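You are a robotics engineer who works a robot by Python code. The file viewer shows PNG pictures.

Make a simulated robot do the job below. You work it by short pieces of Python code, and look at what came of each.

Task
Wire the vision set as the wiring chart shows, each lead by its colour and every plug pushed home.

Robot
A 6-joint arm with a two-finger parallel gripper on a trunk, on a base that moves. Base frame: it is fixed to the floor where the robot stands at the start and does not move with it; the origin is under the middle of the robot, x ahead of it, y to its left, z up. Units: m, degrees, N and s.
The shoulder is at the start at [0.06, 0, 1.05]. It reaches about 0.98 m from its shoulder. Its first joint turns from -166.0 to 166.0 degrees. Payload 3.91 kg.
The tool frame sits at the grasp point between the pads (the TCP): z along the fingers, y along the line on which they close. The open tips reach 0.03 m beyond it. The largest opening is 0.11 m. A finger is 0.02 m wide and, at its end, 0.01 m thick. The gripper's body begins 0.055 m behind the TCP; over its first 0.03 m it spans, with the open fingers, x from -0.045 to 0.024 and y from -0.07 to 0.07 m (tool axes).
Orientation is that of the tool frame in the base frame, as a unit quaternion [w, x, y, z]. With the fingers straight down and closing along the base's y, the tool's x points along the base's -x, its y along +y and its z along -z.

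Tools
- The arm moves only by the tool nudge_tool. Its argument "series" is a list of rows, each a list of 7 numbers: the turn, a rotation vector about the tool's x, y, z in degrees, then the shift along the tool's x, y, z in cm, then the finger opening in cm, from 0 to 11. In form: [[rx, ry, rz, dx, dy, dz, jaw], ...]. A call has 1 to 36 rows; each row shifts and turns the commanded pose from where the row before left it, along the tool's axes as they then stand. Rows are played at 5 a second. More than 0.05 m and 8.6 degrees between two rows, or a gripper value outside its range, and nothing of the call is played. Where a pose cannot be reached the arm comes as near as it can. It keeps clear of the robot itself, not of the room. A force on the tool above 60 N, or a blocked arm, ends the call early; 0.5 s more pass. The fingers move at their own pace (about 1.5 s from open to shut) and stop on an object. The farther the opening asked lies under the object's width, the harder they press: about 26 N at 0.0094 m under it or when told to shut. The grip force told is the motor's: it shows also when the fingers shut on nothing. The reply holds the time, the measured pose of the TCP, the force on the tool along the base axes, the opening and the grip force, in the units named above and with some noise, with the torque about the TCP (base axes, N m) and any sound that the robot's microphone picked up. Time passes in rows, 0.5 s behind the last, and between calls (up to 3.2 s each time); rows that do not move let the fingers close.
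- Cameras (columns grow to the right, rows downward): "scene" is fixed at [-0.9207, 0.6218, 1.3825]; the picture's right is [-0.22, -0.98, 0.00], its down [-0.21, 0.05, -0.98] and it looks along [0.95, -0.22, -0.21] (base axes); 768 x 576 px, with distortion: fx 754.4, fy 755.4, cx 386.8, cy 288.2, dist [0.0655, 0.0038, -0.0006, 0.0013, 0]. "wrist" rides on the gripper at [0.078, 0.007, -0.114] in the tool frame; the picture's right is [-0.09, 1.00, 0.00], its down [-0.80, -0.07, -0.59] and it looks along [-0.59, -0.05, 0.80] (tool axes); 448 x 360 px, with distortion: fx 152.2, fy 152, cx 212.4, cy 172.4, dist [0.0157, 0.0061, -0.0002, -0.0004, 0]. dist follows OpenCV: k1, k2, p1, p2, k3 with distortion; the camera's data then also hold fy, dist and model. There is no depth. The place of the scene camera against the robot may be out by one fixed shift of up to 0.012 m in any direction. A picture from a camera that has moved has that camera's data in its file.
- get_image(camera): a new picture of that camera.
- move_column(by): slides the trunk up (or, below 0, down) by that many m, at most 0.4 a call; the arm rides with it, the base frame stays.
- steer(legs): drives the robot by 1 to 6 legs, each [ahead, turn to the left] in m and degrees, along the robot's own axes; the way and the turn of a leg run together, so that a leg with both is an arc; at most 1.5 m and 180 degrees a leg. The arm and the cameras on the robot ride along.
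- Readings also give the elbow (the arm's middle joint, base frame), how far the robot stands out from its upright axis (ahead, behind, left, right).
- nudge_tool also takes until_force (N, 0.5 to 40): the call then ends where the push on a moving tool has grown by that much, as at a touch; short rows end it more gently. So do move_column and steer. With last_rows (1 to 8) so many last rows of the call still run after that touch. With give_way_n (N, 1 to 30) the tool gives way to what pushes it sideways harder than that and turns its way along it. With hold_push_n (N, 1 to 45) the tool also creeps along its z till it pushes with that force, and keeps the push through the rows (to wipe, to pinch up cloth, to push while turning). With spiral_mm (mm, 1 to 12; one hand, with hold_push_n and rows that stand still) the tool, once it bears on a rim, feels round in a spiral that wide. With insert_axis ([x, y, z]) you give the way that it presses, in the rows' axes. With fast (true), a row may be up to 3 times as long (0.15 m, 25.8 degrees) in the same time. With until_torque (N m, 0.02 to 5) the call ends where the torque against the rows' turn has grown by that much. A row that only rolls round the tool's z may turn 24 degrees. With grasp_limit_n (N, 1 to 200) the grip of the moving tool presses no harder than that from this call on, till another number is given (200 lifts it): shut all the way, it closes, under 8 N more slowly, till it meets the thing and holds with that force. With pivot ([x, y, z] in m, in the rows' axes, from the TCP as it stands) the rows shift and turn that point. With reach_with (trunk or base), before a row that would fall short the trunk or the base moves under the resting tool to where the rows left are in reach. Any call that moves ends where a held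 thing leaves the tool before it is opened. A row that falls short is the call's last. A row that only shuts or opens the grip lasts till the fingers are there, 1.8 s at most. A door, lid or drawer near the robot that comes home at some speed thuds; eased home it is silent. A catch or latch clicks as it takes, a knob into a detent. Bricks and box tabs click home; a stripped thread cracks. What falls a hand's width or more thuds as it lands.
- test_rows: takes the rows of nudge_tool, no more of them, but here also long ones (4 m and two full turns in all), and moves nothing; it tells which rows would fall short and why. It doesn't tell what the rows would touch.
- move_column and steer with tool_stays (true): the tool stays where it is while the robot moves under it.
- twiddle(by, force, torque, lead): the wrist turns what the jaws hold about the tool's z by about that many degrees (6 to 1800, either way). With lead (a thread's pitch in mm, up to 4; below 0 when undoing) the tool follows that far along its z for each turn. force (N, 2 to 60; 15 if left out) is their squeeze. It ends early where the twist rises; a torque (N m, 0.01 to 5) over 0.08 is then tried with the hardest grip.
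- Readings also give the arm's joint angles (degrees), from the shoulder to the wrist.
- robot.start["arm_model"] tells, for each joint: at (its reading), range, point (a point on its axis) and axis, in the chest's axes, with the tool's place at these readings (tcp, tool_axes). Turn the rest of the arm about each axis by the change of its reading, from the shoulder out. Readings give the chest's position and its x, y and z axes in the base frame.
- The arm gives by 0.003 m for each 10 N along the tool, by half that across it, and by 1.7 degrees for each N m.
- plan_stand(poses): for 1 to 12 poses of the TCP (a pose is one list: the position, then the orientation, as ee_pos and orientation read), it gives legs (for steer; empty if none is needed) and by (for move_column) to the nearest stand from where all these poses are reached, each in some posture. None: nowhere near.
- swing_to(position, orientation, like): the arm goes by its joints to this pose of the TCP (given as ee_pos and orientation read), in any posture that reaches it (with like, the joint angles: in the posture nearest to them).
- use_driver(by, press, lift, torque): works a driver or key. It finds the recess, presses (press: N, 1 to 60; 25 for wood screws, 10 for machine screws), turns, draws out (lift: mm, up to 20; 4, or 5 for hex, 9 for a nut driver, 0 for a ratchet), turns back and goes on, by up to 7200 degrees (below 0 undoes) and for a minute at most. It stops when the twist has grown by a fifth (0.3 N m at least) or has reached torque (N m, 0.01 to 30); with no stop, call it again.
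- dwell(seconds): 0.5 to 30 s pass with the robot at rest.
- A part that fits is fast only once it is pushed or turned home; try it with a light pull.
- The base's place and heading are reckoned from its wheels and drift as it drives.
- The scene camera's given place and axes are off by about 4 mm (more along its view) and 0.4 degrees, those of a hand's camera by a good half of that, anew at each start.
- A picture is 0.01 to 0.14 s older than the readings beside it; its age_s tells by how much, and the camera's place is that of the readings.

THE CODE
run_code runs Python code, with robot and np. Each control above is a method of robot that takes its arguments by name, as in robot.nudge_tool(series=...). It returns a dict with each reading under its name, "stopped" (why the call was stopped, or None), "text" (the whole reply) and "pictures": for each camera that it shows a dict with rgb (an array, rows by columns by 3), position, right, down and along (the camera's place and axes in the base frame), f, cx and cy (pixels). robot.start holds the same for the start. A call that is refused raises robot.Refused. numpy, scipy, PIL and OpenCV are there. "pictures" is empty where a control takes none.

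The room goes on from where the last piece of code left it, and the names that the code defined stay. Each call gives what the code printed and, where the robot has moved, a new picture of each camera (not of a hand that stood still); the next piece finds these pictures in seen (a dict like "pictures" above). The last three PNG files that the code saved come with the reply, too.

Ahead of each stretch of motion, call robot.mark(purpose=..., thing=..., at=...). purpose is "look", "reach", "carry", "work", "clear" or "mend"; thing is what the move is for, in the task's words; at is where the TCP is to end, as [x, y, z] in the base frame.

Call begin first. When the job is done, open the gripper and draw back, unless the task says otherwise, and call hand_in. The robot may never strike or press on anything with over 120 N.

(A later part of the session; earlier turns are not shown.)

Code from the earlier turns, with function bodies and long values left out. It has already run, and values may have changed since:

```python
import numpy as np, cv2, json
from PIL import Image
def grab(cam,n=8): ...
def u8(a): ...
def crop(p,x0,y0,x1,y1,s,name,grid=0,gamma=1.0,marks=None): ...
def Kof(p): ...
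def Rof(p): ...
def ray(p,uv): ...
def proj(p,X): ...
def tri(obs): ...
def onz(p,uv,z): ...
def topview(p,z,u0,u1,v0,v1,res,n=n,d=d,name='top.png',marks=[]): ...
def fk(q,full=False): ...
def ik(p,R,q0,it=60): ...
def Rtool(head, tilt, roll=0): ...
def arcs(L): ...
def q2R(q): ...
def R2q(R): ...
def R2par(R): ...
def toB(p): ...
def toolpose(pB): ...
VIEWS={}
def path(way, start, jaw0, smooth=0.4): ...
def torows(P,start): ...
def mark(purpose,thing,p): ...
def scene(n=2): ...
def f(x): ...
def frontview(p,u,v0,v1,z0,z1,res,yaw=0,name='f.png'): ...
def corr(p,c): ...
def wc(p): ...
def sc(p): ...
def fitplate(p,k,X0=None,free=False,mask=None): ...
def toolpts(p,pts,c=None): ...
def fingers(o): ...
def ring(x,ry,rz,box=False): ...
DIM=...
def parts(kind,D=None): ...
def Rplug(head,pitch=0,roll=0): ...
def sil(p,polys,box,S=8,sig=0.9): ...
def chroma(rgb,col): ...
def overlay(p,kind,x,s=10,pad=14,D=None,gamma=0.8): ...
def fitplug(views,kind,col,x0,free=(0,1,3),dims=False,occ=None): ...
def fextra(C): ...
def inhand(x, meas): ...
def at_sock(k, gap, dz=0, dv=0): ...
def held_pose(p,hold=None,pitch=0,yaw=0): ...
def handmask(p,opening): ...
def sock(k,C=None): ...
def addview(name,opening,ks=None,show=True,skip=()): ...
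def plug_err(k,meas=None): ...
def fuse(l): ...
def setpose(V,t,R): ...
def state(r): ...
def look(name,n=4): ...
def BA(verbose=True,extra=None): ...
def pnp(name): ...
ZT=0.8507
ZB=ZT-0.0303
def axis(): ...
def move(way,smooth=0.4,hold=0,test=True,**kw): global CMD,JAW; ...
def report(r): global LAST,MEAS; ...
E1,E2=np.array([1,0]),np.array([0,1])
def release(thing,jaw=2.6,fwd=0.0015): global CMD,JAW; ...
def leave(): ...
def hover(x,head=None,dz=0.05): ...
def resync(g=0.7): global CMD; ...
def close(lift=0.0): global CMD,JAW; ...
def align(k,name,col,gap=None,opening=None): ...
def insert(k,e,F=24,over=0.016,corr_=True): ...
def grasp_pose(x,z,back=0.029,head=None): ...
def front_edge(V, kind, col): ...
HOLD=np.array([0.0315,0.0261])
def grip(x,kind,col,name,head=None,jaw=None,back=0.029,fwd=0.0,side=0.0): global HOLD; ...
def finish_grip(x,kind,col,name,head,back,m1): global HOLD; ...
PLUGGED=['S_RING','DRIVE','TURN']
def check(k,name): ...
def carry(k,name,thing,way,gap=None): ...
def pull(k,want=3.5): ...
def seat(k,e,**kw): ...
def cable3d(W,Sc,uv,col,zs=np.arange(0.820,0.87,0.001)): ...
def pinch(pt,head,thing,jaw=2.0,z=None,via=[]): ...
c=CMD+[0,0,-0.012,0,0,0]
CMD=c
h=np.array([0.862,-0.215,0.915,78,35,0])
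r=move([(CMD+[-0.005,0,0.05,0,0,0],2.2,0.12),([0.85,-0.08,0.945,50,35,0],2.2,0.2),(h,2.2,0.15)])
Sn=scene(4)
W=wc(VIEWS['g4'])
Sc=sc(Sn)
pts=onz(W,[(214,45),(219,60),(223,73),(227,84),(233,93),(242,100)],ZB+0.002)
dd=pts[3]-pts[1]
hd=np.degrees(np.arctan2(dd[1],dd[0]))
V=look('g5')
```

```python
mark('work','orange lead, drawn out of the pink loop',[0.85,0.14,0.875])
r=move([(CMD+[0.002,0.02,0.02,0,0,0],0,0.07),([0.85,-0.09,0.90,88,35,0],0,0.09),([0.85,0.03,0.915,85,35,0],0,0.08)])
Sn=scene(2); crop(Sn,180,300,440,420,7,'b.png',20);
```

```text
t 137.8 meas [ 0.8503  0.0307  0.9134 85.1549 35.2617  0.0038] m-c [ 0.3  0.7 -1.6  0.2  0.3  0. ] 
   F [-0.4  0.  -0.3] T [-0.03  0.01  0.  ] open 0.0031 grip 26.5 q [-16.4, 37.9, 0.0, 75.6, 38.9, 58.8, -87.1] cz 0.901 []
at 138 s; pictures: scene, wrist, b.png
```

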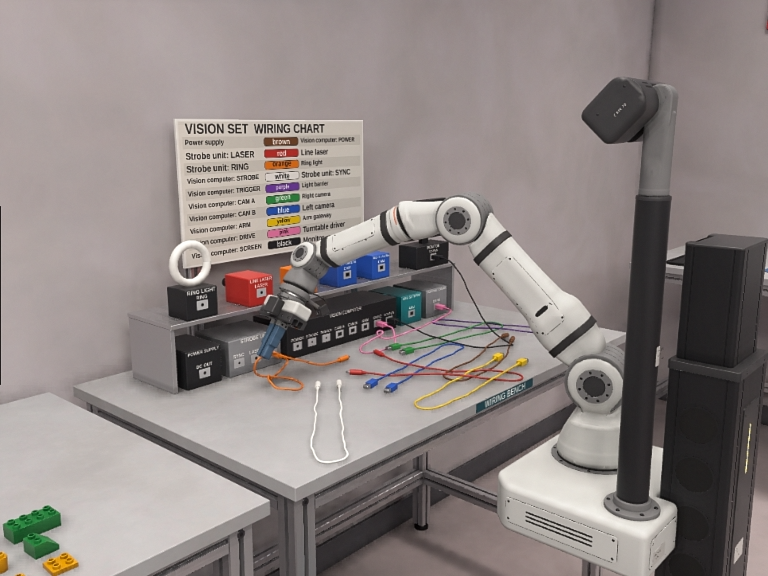

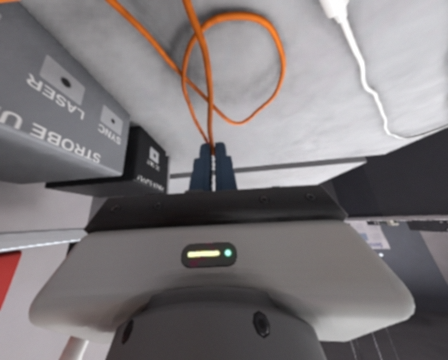

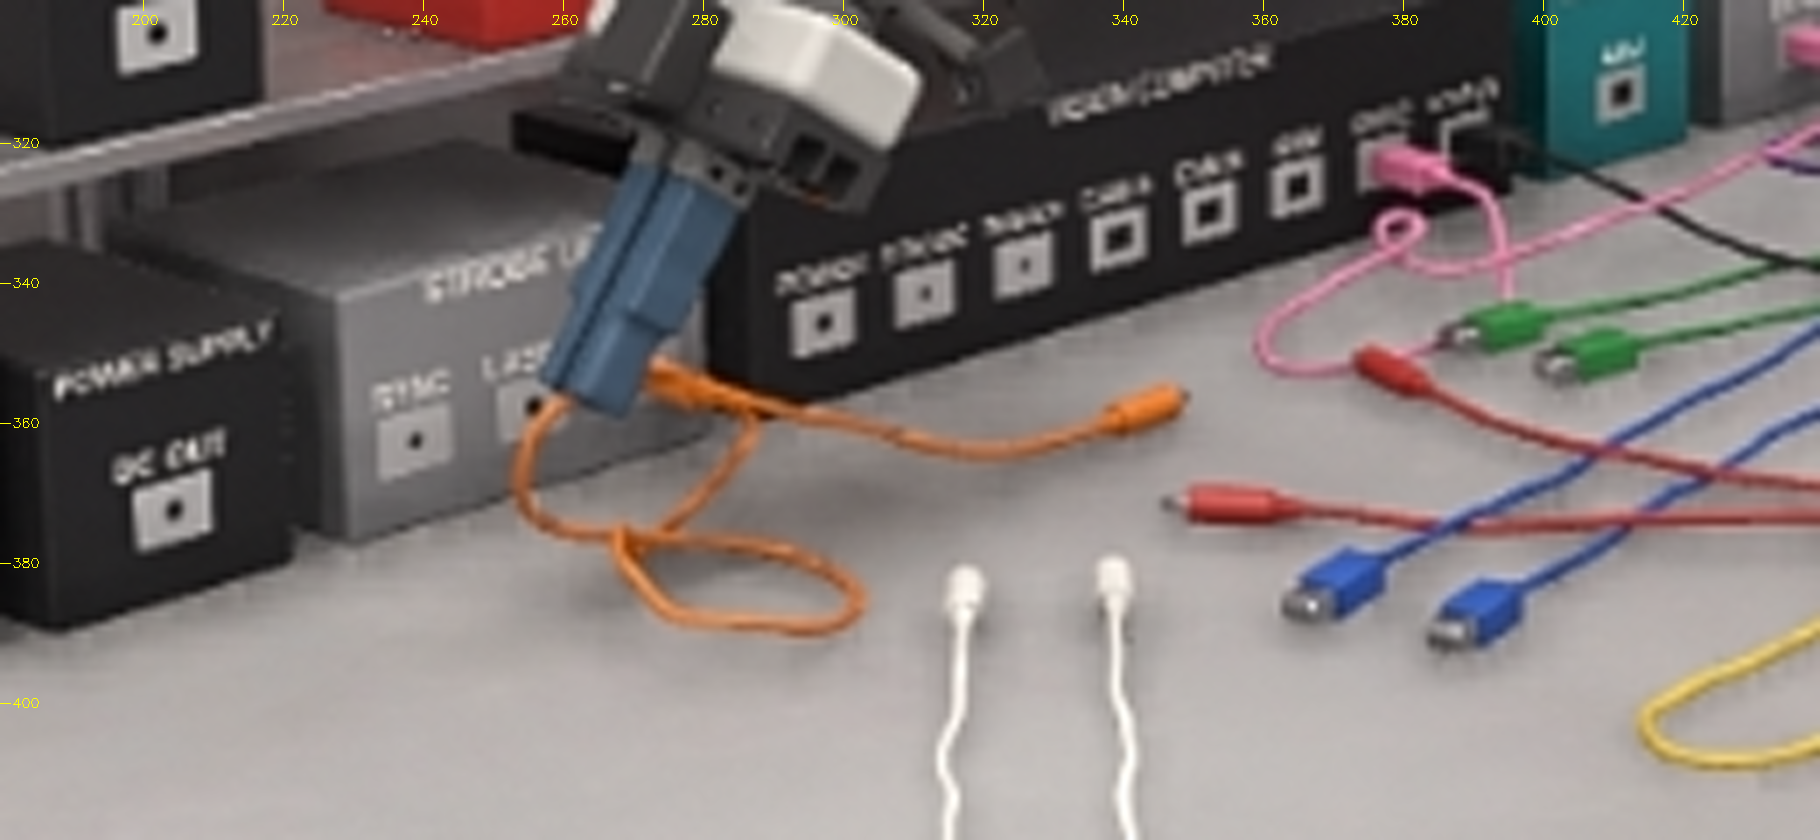

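```python
mark('carry','orange lead to the free left side',[0.56,0.258,0.86])
r=move([([0.84,0.19,0.905,95,35,0],0,0.13),([0.76,0.262,0.89,125,35,0],0,0.13),([0.60,0.262,0.875,148,35,0],0,0.12),([0.565,0.258,0.858,150,35,0],0,0.06)],smooth=0.6)
Sn=scene(2); crop(Sn,150,320,420,490,6,'b.png',20);
```

```text
t 142.9 meas [  0.567    0.2566   0.8578 150.2071  34.6059   0.0539] m-c [ 2.  -1.4 -0.2  0.2 -0.4  0.1] 
   F [ 4.6 -3.8  0.2] T [-0.15 -0.17  0.05] open 0.0031 grip 26.4 q [-47.0, 41.6, 0.0, 77.8, 35.3, 73.1, -117.5] cz 0.9011 []
at 143 s; pictures: scene, wrist, b.png
```

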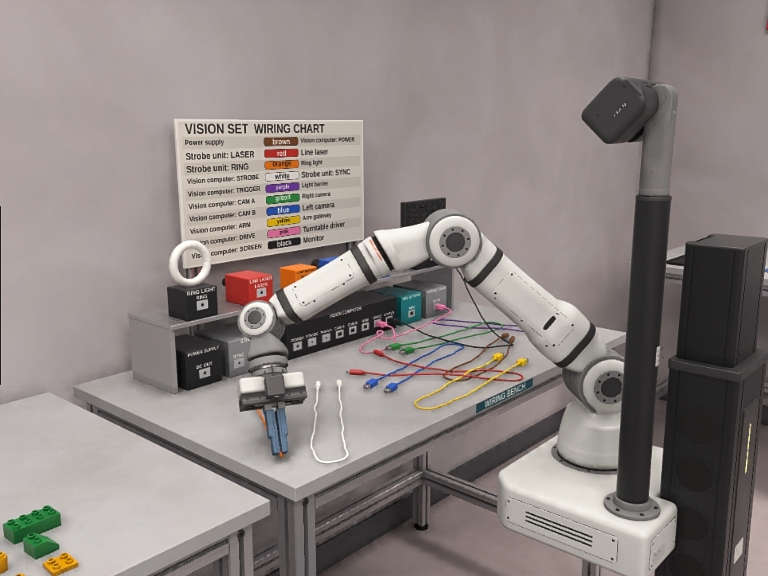

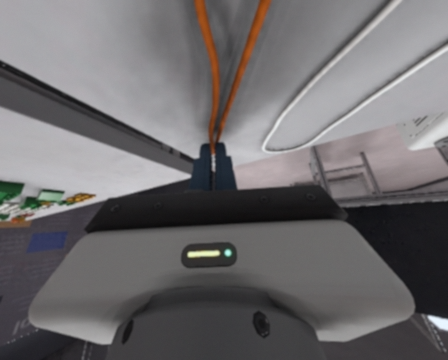

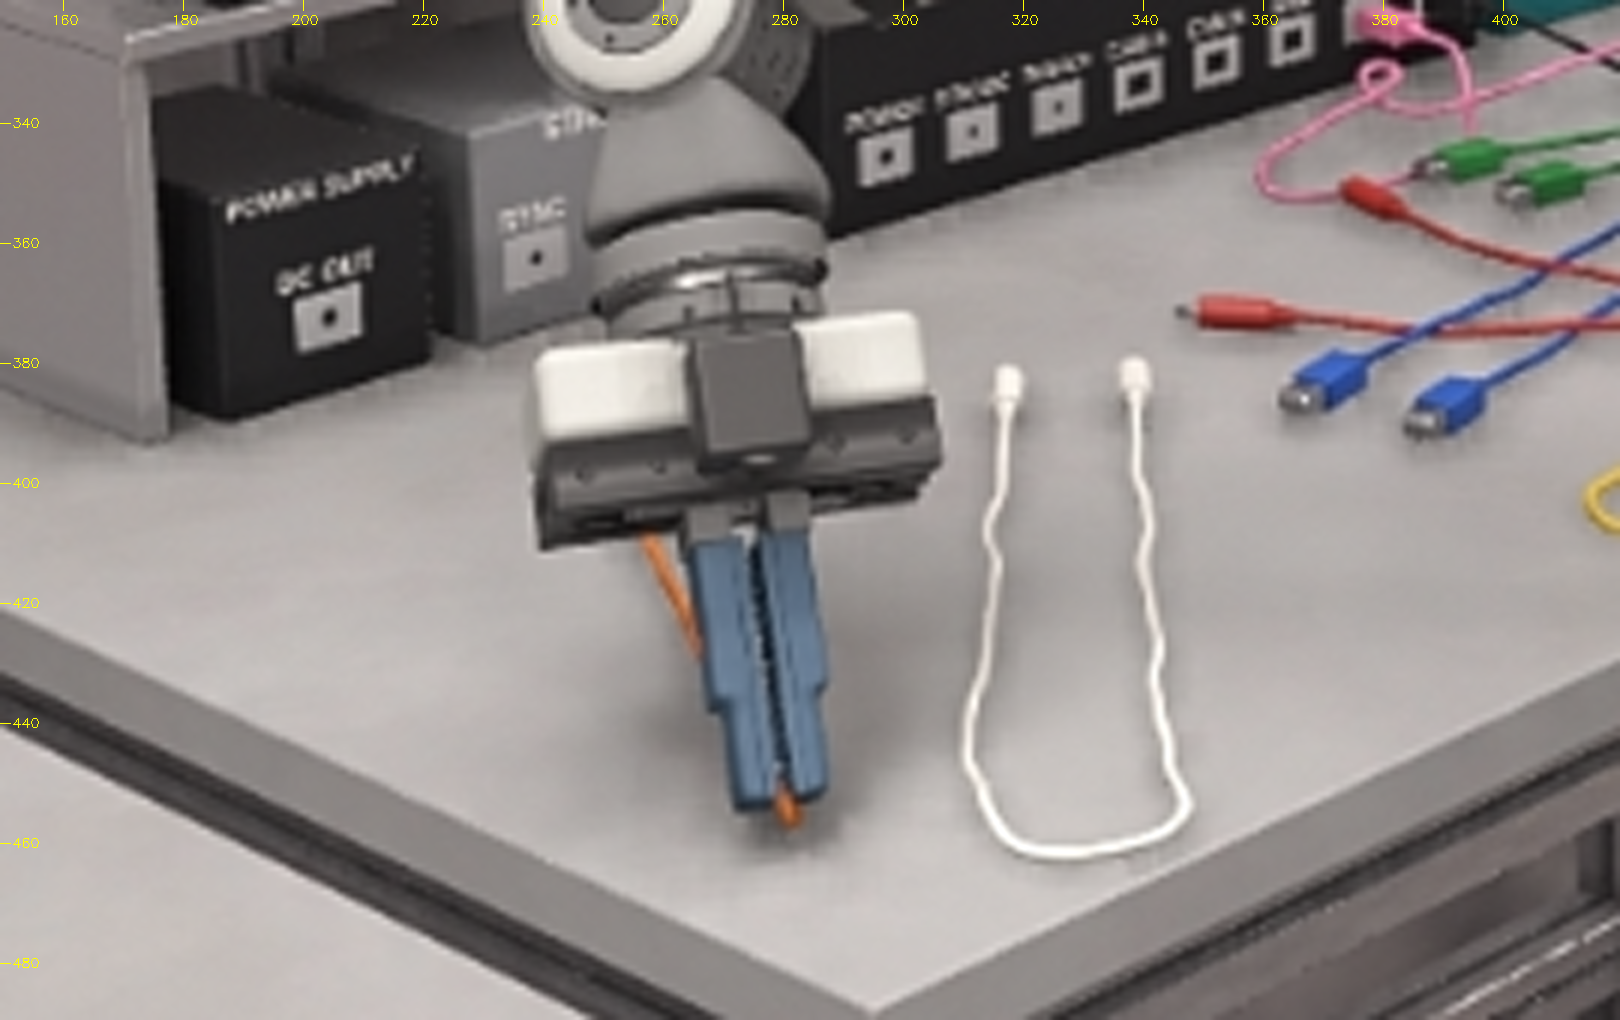

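```python
mark('clear','orange lead',[0.60,0.225,0.856])
r=move([([0.60,0.225,0.856,140,35,0],0,0.06)],smooth=0.2)
r=robot.nudge_tool(series=torows([np.r_[CMD,2.6]],CMD)); JAW=2.6; report(r)
r=move([(CMD+[0.005,-0.005,0.05,0,0,0],2.6,0.12),([0.66,0.10,0.96,70,35,0],2.8,0.2)])
Sn=scene(4); crop(Sn,150,320,420,490,6,'b.png',20); crop(Sn,255,335,300,370,20,'a.png',10);
```

```text
t 144.5 meas [  0.5996   0.2252   0.8556 140.2427  35.0371  -0.0923] m-c [-0.4  0.2 -0.4  0.2  0.  -0.1] 
   F [-0.   0.6 -0.4] T [0.01 0.03 0.  ] open 0.0031 grip 26.1 q [-42.3, 39.1, 0.0, 82.9, 37.8, 68.3, -115.5] cz 0.901 []
t 145.3 meas [  0.5997   0.2251   0.855  140.244   35.0824  -0.0476] m-c [-0.3  0.1 -1.   0.2  0.1 -0. ] 
   F [-0.3 -0.3  0.1] T [-0.02  0.03 -0.03] open 0.0262 grip 0.1 q [-42.3, 39.2, 0.0, 82.9, 37.8, 68.3, -115.5] cz 0.901 ['mean force: [0.04, -0.06, -0.02]']
t 149.0 meas [ 0.66    0.1     0.9597 69.9916 34.758   0.0722] m-c [ 0.  -0.  -0.3 -0.  -0.2  0.1] 
   F [-0.3  0.7  0.7] T [-0.   -0.04  0.01] open 0.0279 grip 0.1 q [-33.6, 12.5, 0.0, 108.0, 35.4, 35.7, -61.1] cz 0.901 []
at 149 s; pictures: scene, wrist, b.png, a.png
```

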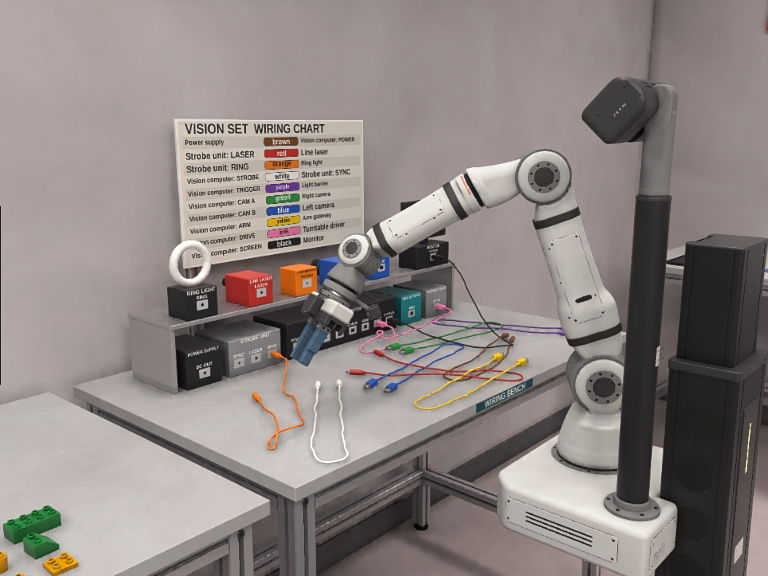

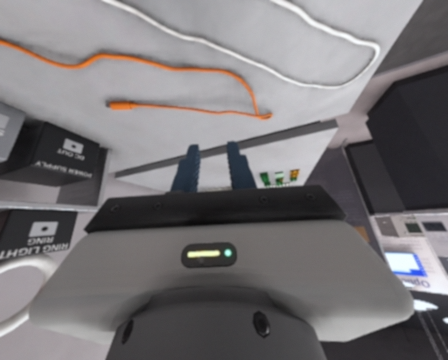

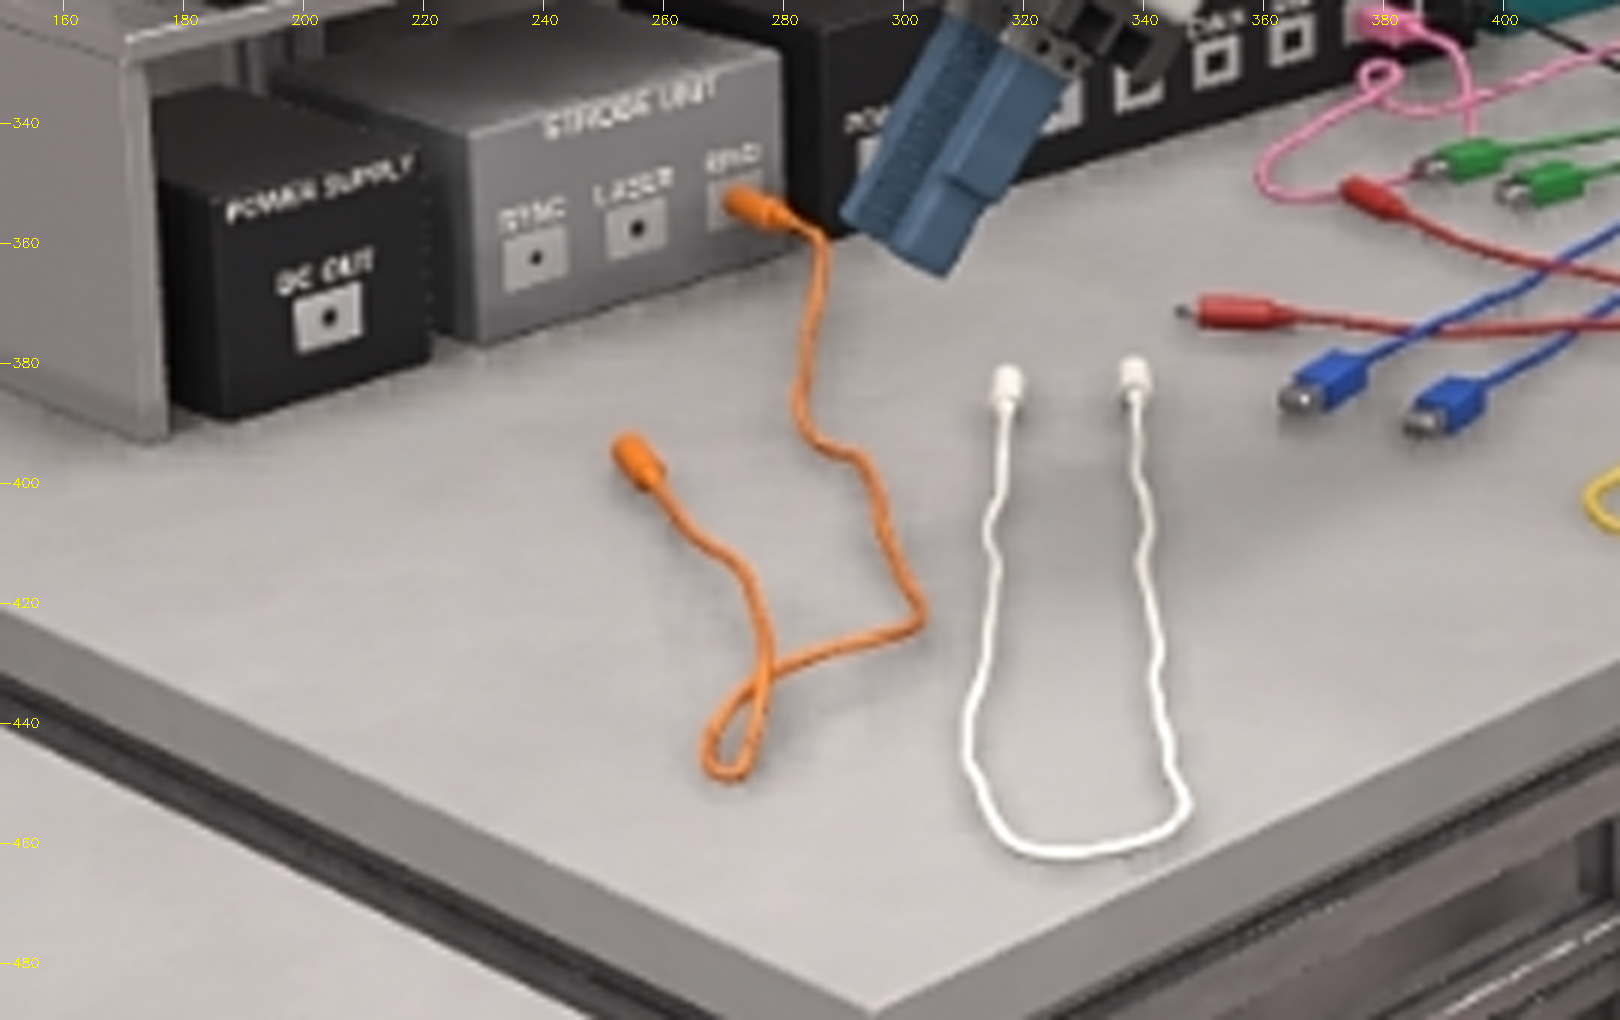

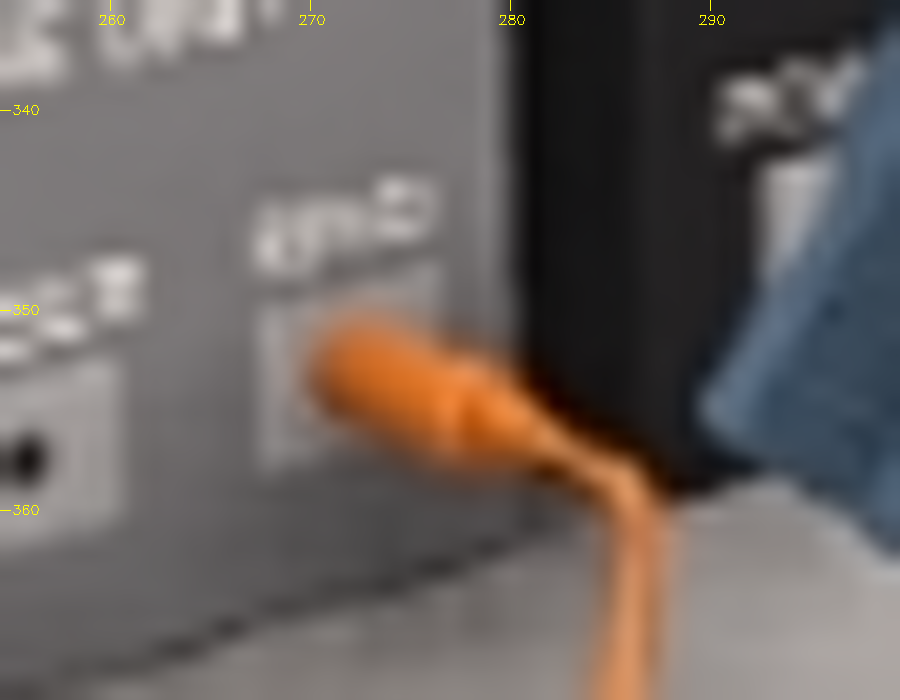

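```python
Sc=sc(Sn); SREF=Sc
topview(Sc,ZB+0.005,0.42,1.0,-0.88,0.33,0.0007,n=E1,d=E2,name='c.png')
X=onz(Sc,(317.3,383.5),ZB+0.0055); print(X)
xw=np.array([X[0]+0.0105,X[1]-0.0105,ZB+0.0055,-44])
h=hover(xw); resync(0.6); mark('reach','white plug',h)
r=move([(h+[-0.02,0.02,0.02,15,0,0],2.8,0.15),(h,2.8,0.1)])
V=look('h1'); addview('h1',0.028,skip=PLUGGED)
x,D,e=fitplug([wc(V),wc(VIEWS['g4'])],'j','white',xw,free=(0,1,3),dims=True); print(x,D)
Image.fromarray(np.hstack([overlay(wc(V),'j',x,D=D,gamma=1.5),overlay(wc(VIEWS['g4']),'j',x,D=D,gamma=1.5),overlay(Sc,'j',x,D=D,gamma=1.5)])).save('a.png')
```

```text
[ 0.7675 -0.0322  0.8259]
t 152.9 meas [  0.7571  -0.0223   0.9008 -43.7847  34.8911   0.1981] m-c [-0.   0.3 -0.6  0.2 -0.1  0.2] 
   F [ 0.4 -0.  -0.1] T [ 0.02 -0.02  0.  ] open 0.0279 grip 0.0 q [-36.6, 26.8, 0.0, 96.7, -41.8, 57.8, 104.0] cz 0.901 []
SYNC(0.0,0.1|4) S_LASER(0.4,0.0|5)
[  0.772   -0.0368   0.8259 -46.2814   0.       0.    ] {'L': np.float64(0.024924211198418787), 'w': np.float64(0.009018180474807253), 'h': np.float64(0.009018180474807253), 'tip': 0.014, 'tw': 0.0035, 'th': 0.0035}
at 153 s; pictures: scene, wrist, c.png, a.png
```

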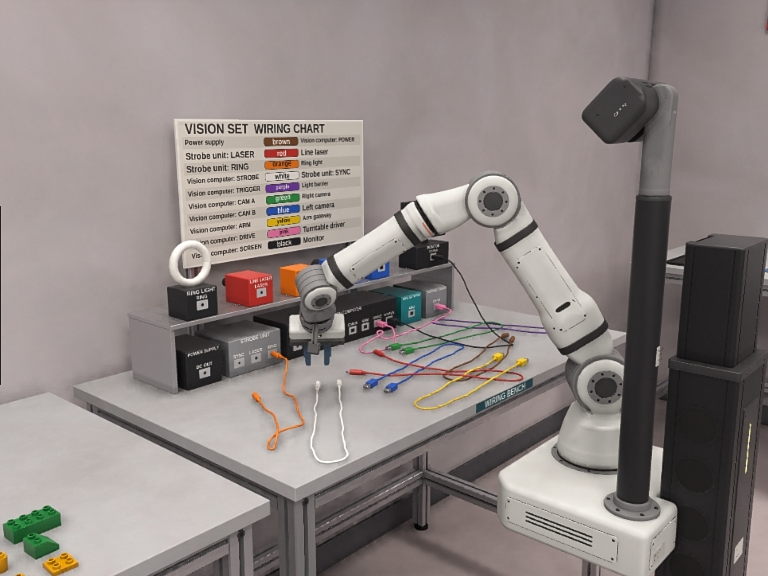

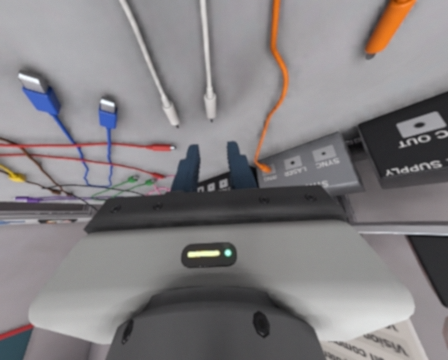

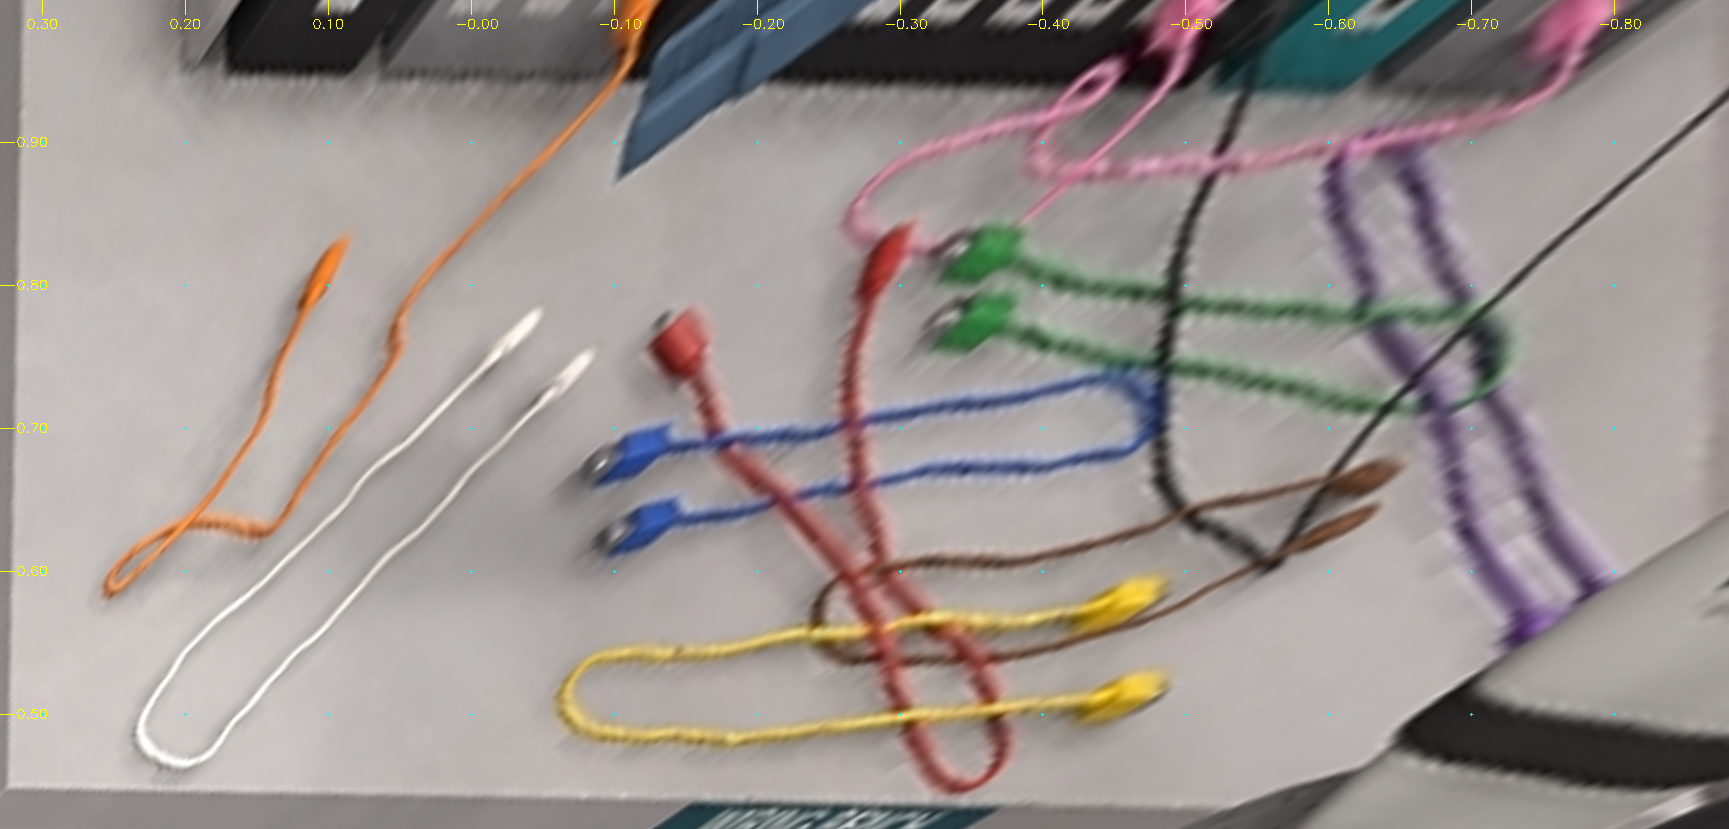

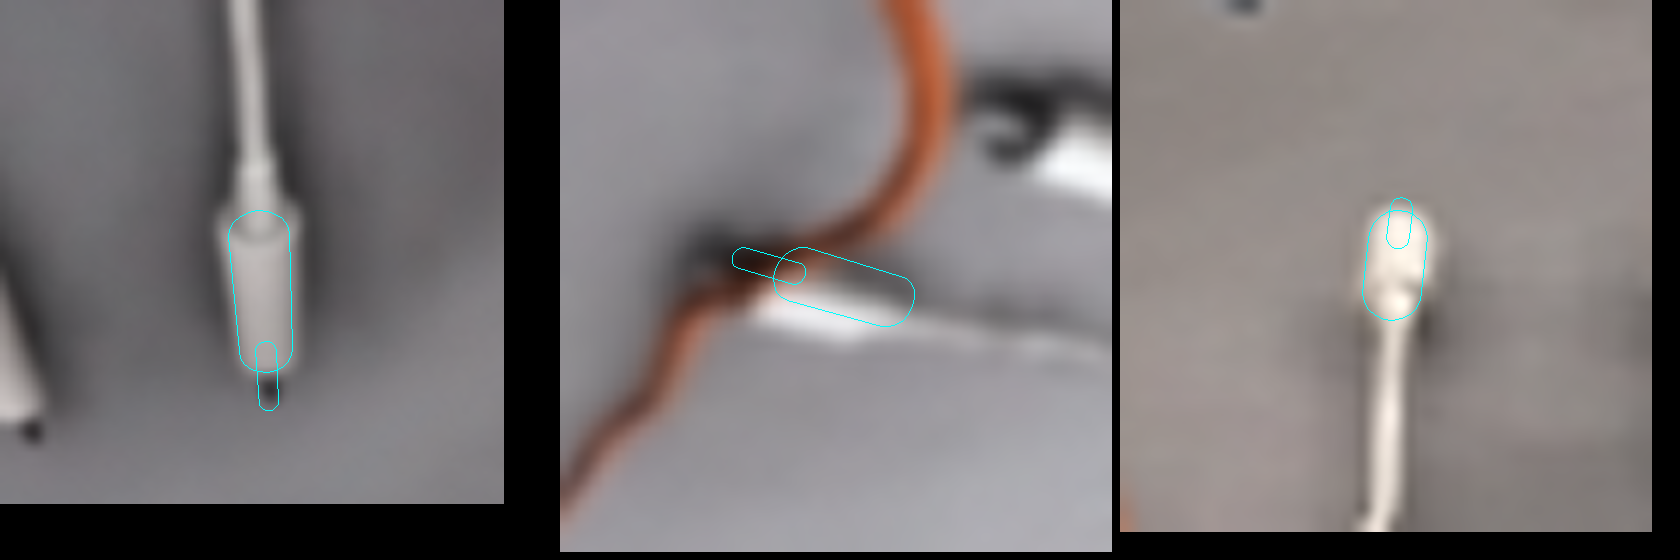

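```python
DIM['j'].update(L=.028,w=.011,h=.011,tip=.013)
W=wc(VIEWS['h1'])
xp,D,e=fitplug([W],'j','white',[0.7725,-0.0373,ZB+0.0056,-46],free=(0,1,3)); print(xp)
o1=overlay(W,'j',xp,gamma=1.5)
x2,D,e=fitplug([W],'j','white',[0.745,-0.078,ZB+0.0056,-42],free=(0,1,3)); print(x2)
Image.fromarray(np.hstack([o1,overlay(W,'j',x2,gamma=1.5)])).save('b.png')
resync(0.85)
V=grip(xp,'j','white','h2',jaw=2.6,back=0.0295)
```

```text
[  0.7723  -0.037    0.826  -46.1856   0.       0.    ]
[  0.7447  -0.0769   0.826  -47.5403   0.       0.    ]
t 154.9 meas [  0.7522  -0.0161   0.8515 -46.1795  34.9251  -0.0169] m-c [ 0.3 -0.3 -0.2  0.  -0.1 -0. ] 
   F [ 0.1 -0.2  0.5] T [ 0.    0.02 -0.03] open 0.0258 grip 0.0 q [-37.5, 31.0, 0.0, 98.3, -43.7, 55.5, 110.9] cz 0.901 []
t 155.6 meas [  0.7526  -0.0156   0.852  -46.1706  34.8959  -0.0093] m-c [ 0.7  0.1  0.3  0.  -0.1 -0. ] 
   F [-1.3  0.4 -0.8] T [-0.01  0.05  0.  ] open 0.0103 grip 26.0 q [-37.5, 31.0, 0.0, 98.2, -43.6, 55.5, 110.8] cz 0.901 ['mean force: [0.04, 0.02, -0.23]']
HOLD [0.0292 0.0257]
at 156 s; pictures: scene, wrist, b.png, a.png
```

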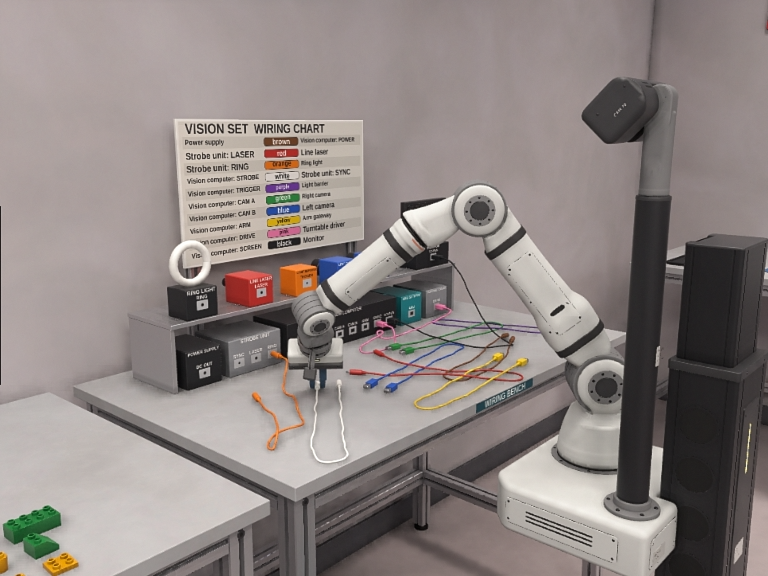

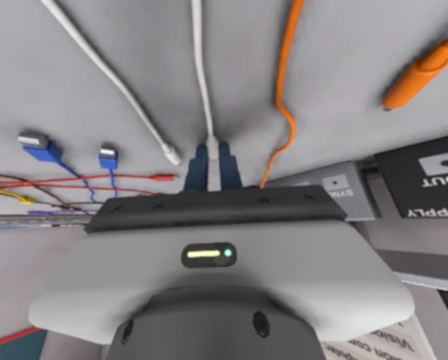

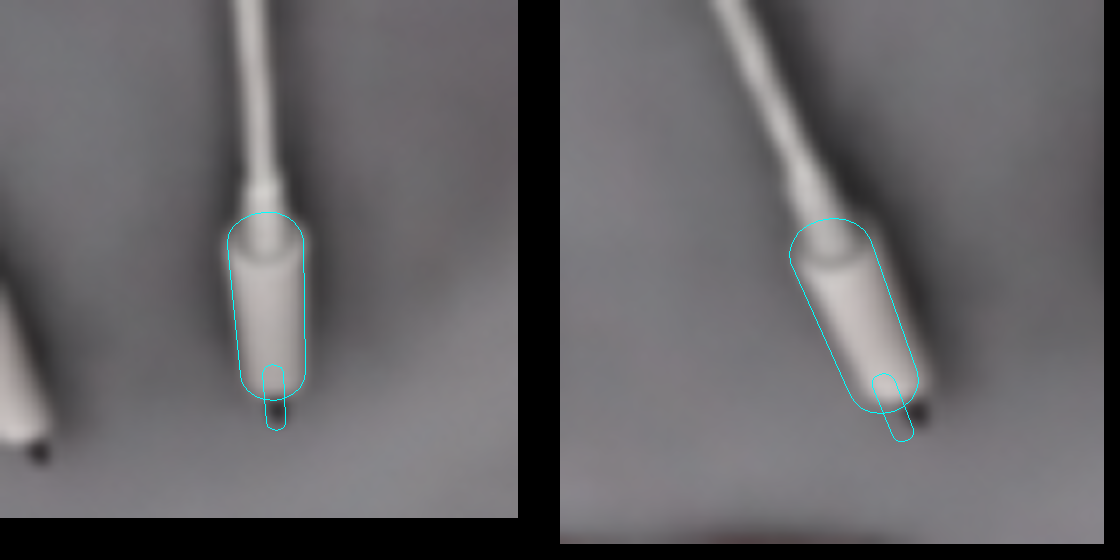

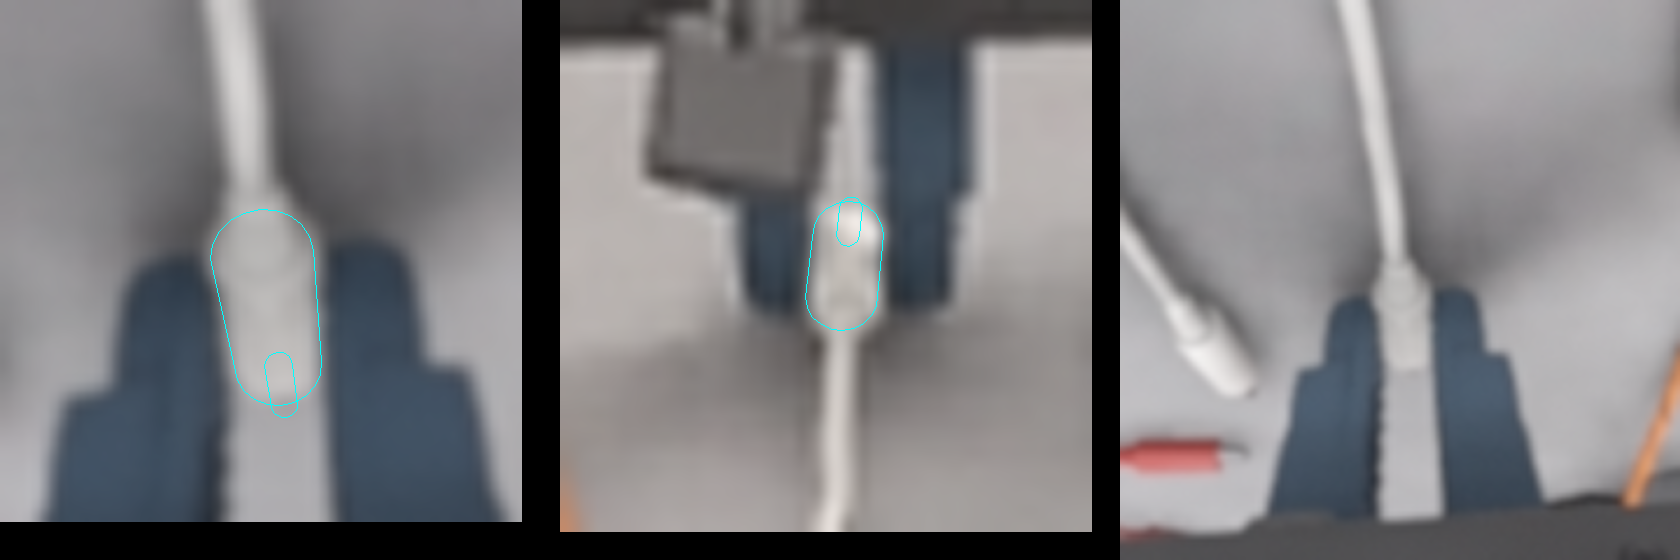

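```python
HOLD[1]+=0.0002; K='SYNC'
err=carry(K,'h3','white plug to strobe unit SYNC',[(CMD+[0.003,0,0.035,0,0,0],0,0.1),([0.85,0.02,0.905,-8,35,0],0,0.13)],gap=0.018)
```

```text
t 158.9 meas [ 0.9113  0.0291  0.8756 -1.0504 34.9689 -0.2268] m-c [ 0.5  0.3  0.7 -0.1 -0.  -0.2] 
   F [ 0.  -0.1 -0.3] T [ 0.01 -0.01  0.  ] open 0.0103 grip 26.1 q [-28.0, 40.1, 0.0, 77.6, -29.8, 34.6, 49.7] cz 0.901 []
DC(-0.9,0.5|4) POWER(1.0,0.3|3) STROBE(1.4,0.4|4)
   SYNC: gap 17.5 side 0.2 up 0.7 mm, yaw -0.1 pitch -0.0
   pnp 3 [-1.18  0.28  0.07 -0.01  0.01 -0.01]
   SYNC: gap 18.7 side 0.4 up 0.7 mm, yaw -0.1 pitch -0.0
at 159 s; pictures: scene, wrist, a.png
```

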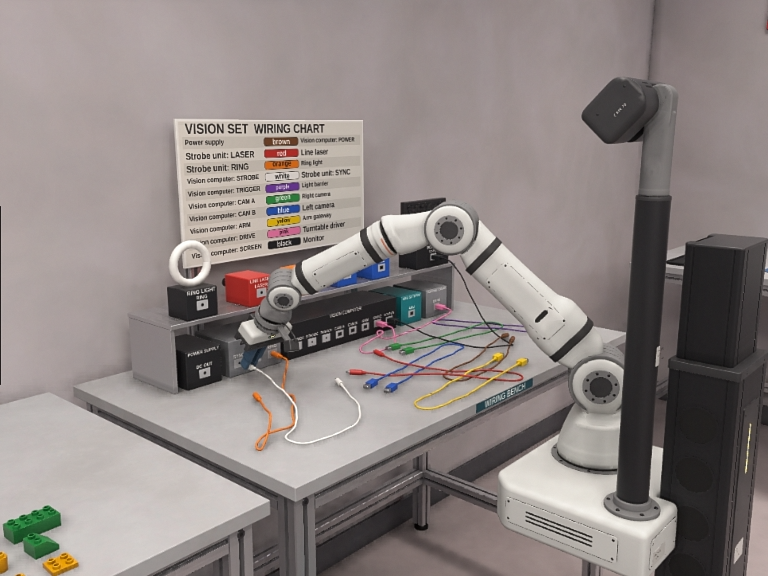

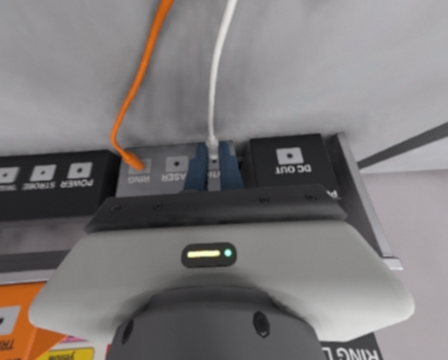

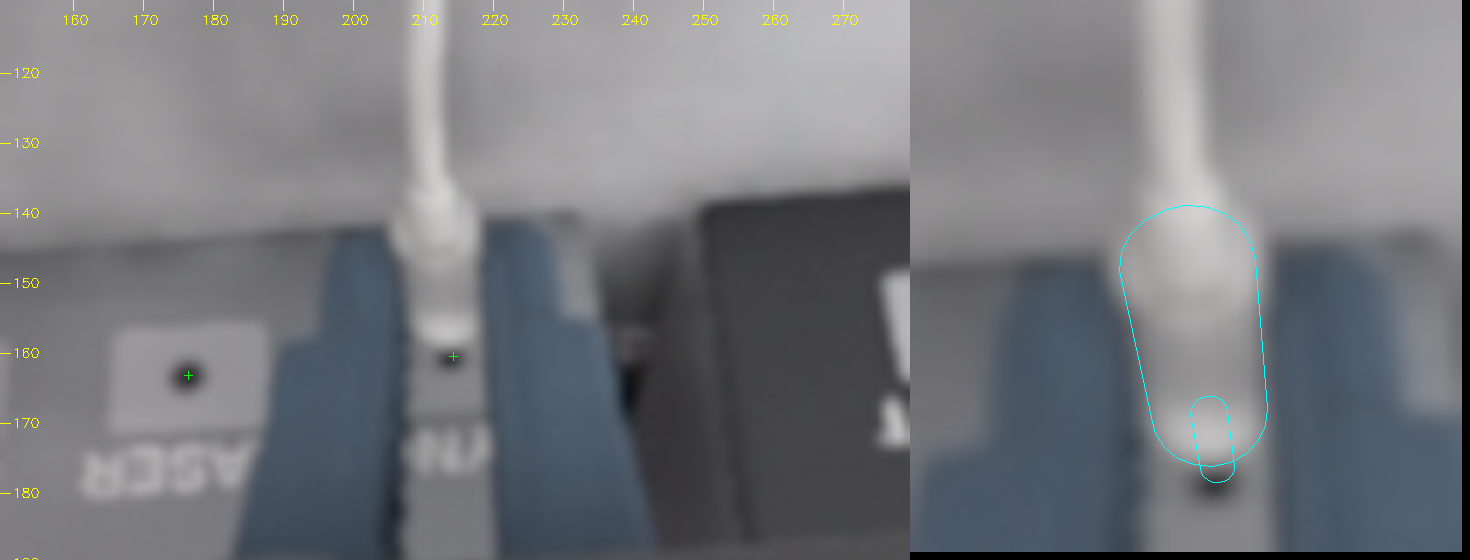

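```python
ok=seat(K,err)
if ok:
    vs=[wc(VIEWS[a]) for a in('a1',)]+[SREF]
    xg,D,e=fitplug([wc(VIEWS['a1'])],'r','green',[0.827,-0.342,ZB+0.007,80],free=(0,1,3),dims=True); print(xg,D)
    release('white plug',jaw=2.4,fwd=0.002); resync(0.6)
    h=hover([0.825,-0.343,0,80],dz=0.055); mark('reach','green plug',h)
    r=move([leave(),([0.85,-0.10,0.965,20,35,0],3.0,0.2),([0.825,-0.33,0.96,72,35,0],3.2,0.2),(h,3.2,0.13)])
    V=look('i1'); addview('i1',0.032,skip=PLUGGED); Sn=scene(3)
    crop(V,100,20,360,200,6,'c.png',20);
```

```text
t 162.8 meas [ 0.9297  0.0287  0.8763 -1.0844 34.3804 -0.1887] m-c [-0.   0.6  2.  -0.1 -0.6 -0.2] 
   F [-5.5  1.8  1.1] T [ 0.05  0.12 -0.02] open 0.0103 grip 25.6 q [-27.1, 42.8, 0.0, 72.5, -26.8, 36.7, 45.9] cz 0.9008 ['heard: snap', 'stopped in row 17: the force on the tool changed by as much as was asked; the commanded pose now lies on the r']
   heard: snap
   SYNC: gap -0.6 side 0.1 up 1.0 mm, yaw -0.1 pitch -0.6
t 163.9 meas [ 0.929   0.0283  0.8761 -1.1305 35.2072 -0.2079] m-c [ 3.6  0.2  1.8 -0.2  0.2 -0.2] 
   F [ 2.9 -0.1  0.1] T [ 0.04 -0.08  0.  ] open 0.0103 grip 25.6 q [-27.2, 42.4, 0.0, 73.5, -28.3, 35.7, 47.4] cz 0.9008 ['mean force: [2.27, 1.55, 0.68]']
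   SYNC: gap -0.3 side -0.3 up 1.2 mm, yaw -0.2 pitch 0.2
   PULL 2.7 N
[ 0.8246 -0.3445  0.8274 79.6285  0.      0.    ] {'L': np.float64(0.024937713038143187), 'w': np.float64(0.01460405275093429), 'h': np.float64(0.0089788780598048), 'tip': 0.012, 'tw': 0.012, 'th': 0.008}
t 164.9 meas [ 0.9297  0.0285  0.8742 -1.0632 35.0934 -0.1796] m-c [ 2.3  0.4 -0.  -0.1  0.1 -0.2] 
   F [ 0.1  0.  -0.2] T [0.03 0.03 0.02] open 0.0245 grip 0.0 q [-27.2, 42.6, 0.0, 73.3, -28.2, 35.8, 47.3] cz 0.9008 []
t 169.0 meas [ 0.8183 -0.3713  0.9067 80.096  35.2132  0.0163] m-c [-1.7  0.3  0.3  0.1  0.2  0. ] 
   F [0.6 0.2 0.3] T [ 0.04 -0.   -0.02] open 0.0308 grip 0.1 q [21.7, 34.5, 0.0, 82.7, 35.9, 74.4, -115.2] cz 0.9008 []
TRIGGER(0.3,-0.3|4) CAMA(0.4,-0.7|5) CAMB(0.5,-0.7|4) ARM(0.7,-0.8|4)
at 169 s; pictures: scene, wrist, c.png
```

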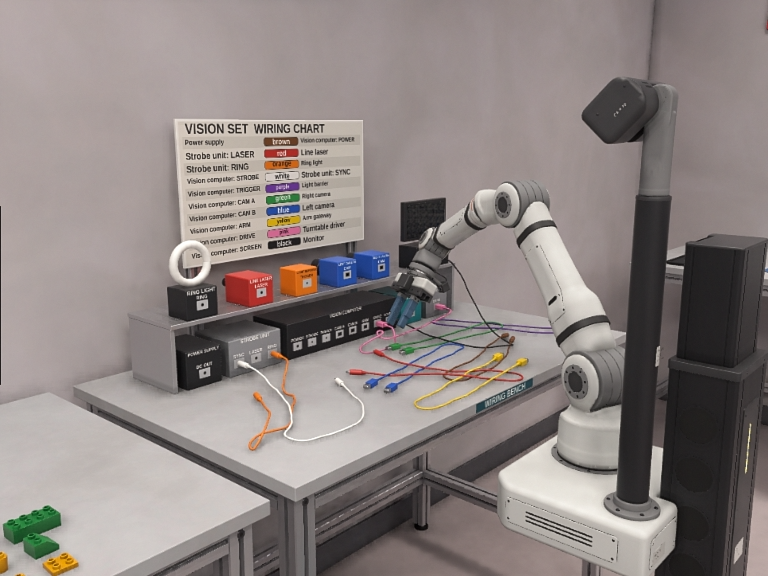

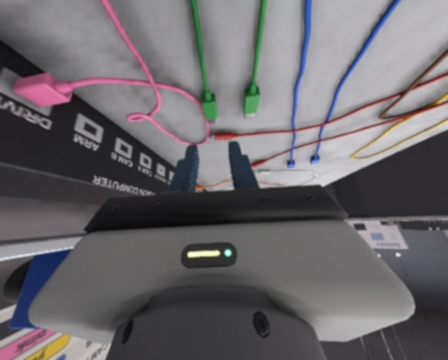

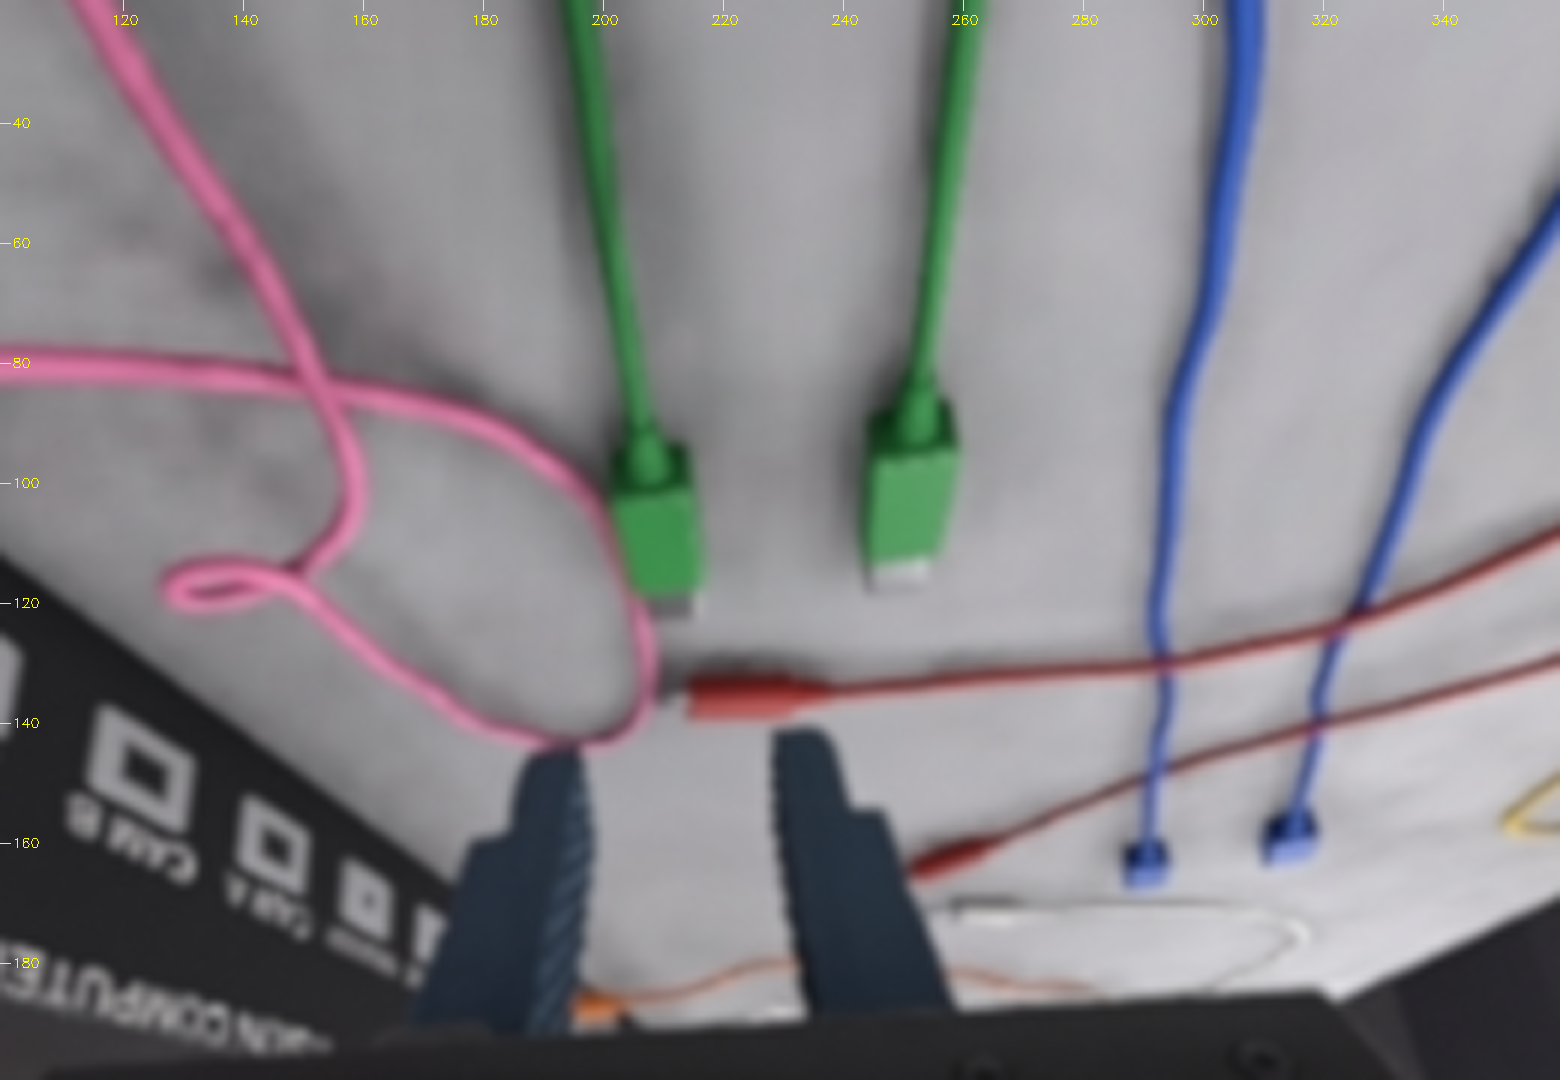

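```python
W=wc(VIEWS['i1'])
DIM['r'].update(L=.025,w=.015,h=.012,tip=.010,tw=.0115,th=.0078)
xn,D,e=fitplug([W,wc(VIEWS['a1'])],'r','green',[0.777,-0.34,ZB+0.006,80],free=(0,1,2,3),dims=True); print(xn,D)
o=[overlay(W,'r',xn,D=D),overlay(wc(VIEWS['a1']),'r',xn,D=D)]
xf,D2,e=fitplug([W],'r','green',[0.8246,-0.3445,ZB+0.006,80],free=(0,1,3)); print(xf)
o.append(overlay(W,'r',xf))
Image.fromarray(np.hstack(o)).save('a.png')
b=onz(W,(250.5,86.7),ZB); dd=ray(W,(251.5,94.6)); t=W['position']+dd*(b[1]-W['position'][1])/dd[1]; print(b,t[2]-ZB)
for uv in [(170,86),(185,92),(197,101),(203,113),(207,125)]: print(uv,onz(W,uv,ZB+0.002))
```

```text
[ 0.7767 -0.34    0.8263 83.3607  0.      0.    ] {'L': np.float64(0.025277695618121838), 'w': np.float64(0.013415533026636619), 'h': np.float64(0.011013439242823412), 'tip': 0.01, 'tw': 0.0115, 'th': 0.0078}
[ 0.8229 -0.3449  0.8264 82.9951  0.      0.    ]
[ 0.7744 -0.3654  0.8204] 0.010349787943790156
(170, 86) [ 0.8529 -0.3914  0.8224]
(185, 92) [ 0.8416 -0.3806  0.8224]
(197, 101) [ 0.8338 -0.3654  0.8224]
(203, 113) [ 0.8331 -0.3446  0.8224]
(207, 125) [ 0.8351 -0.3194  0.8224]
at 169 s; pictures: a.png
```

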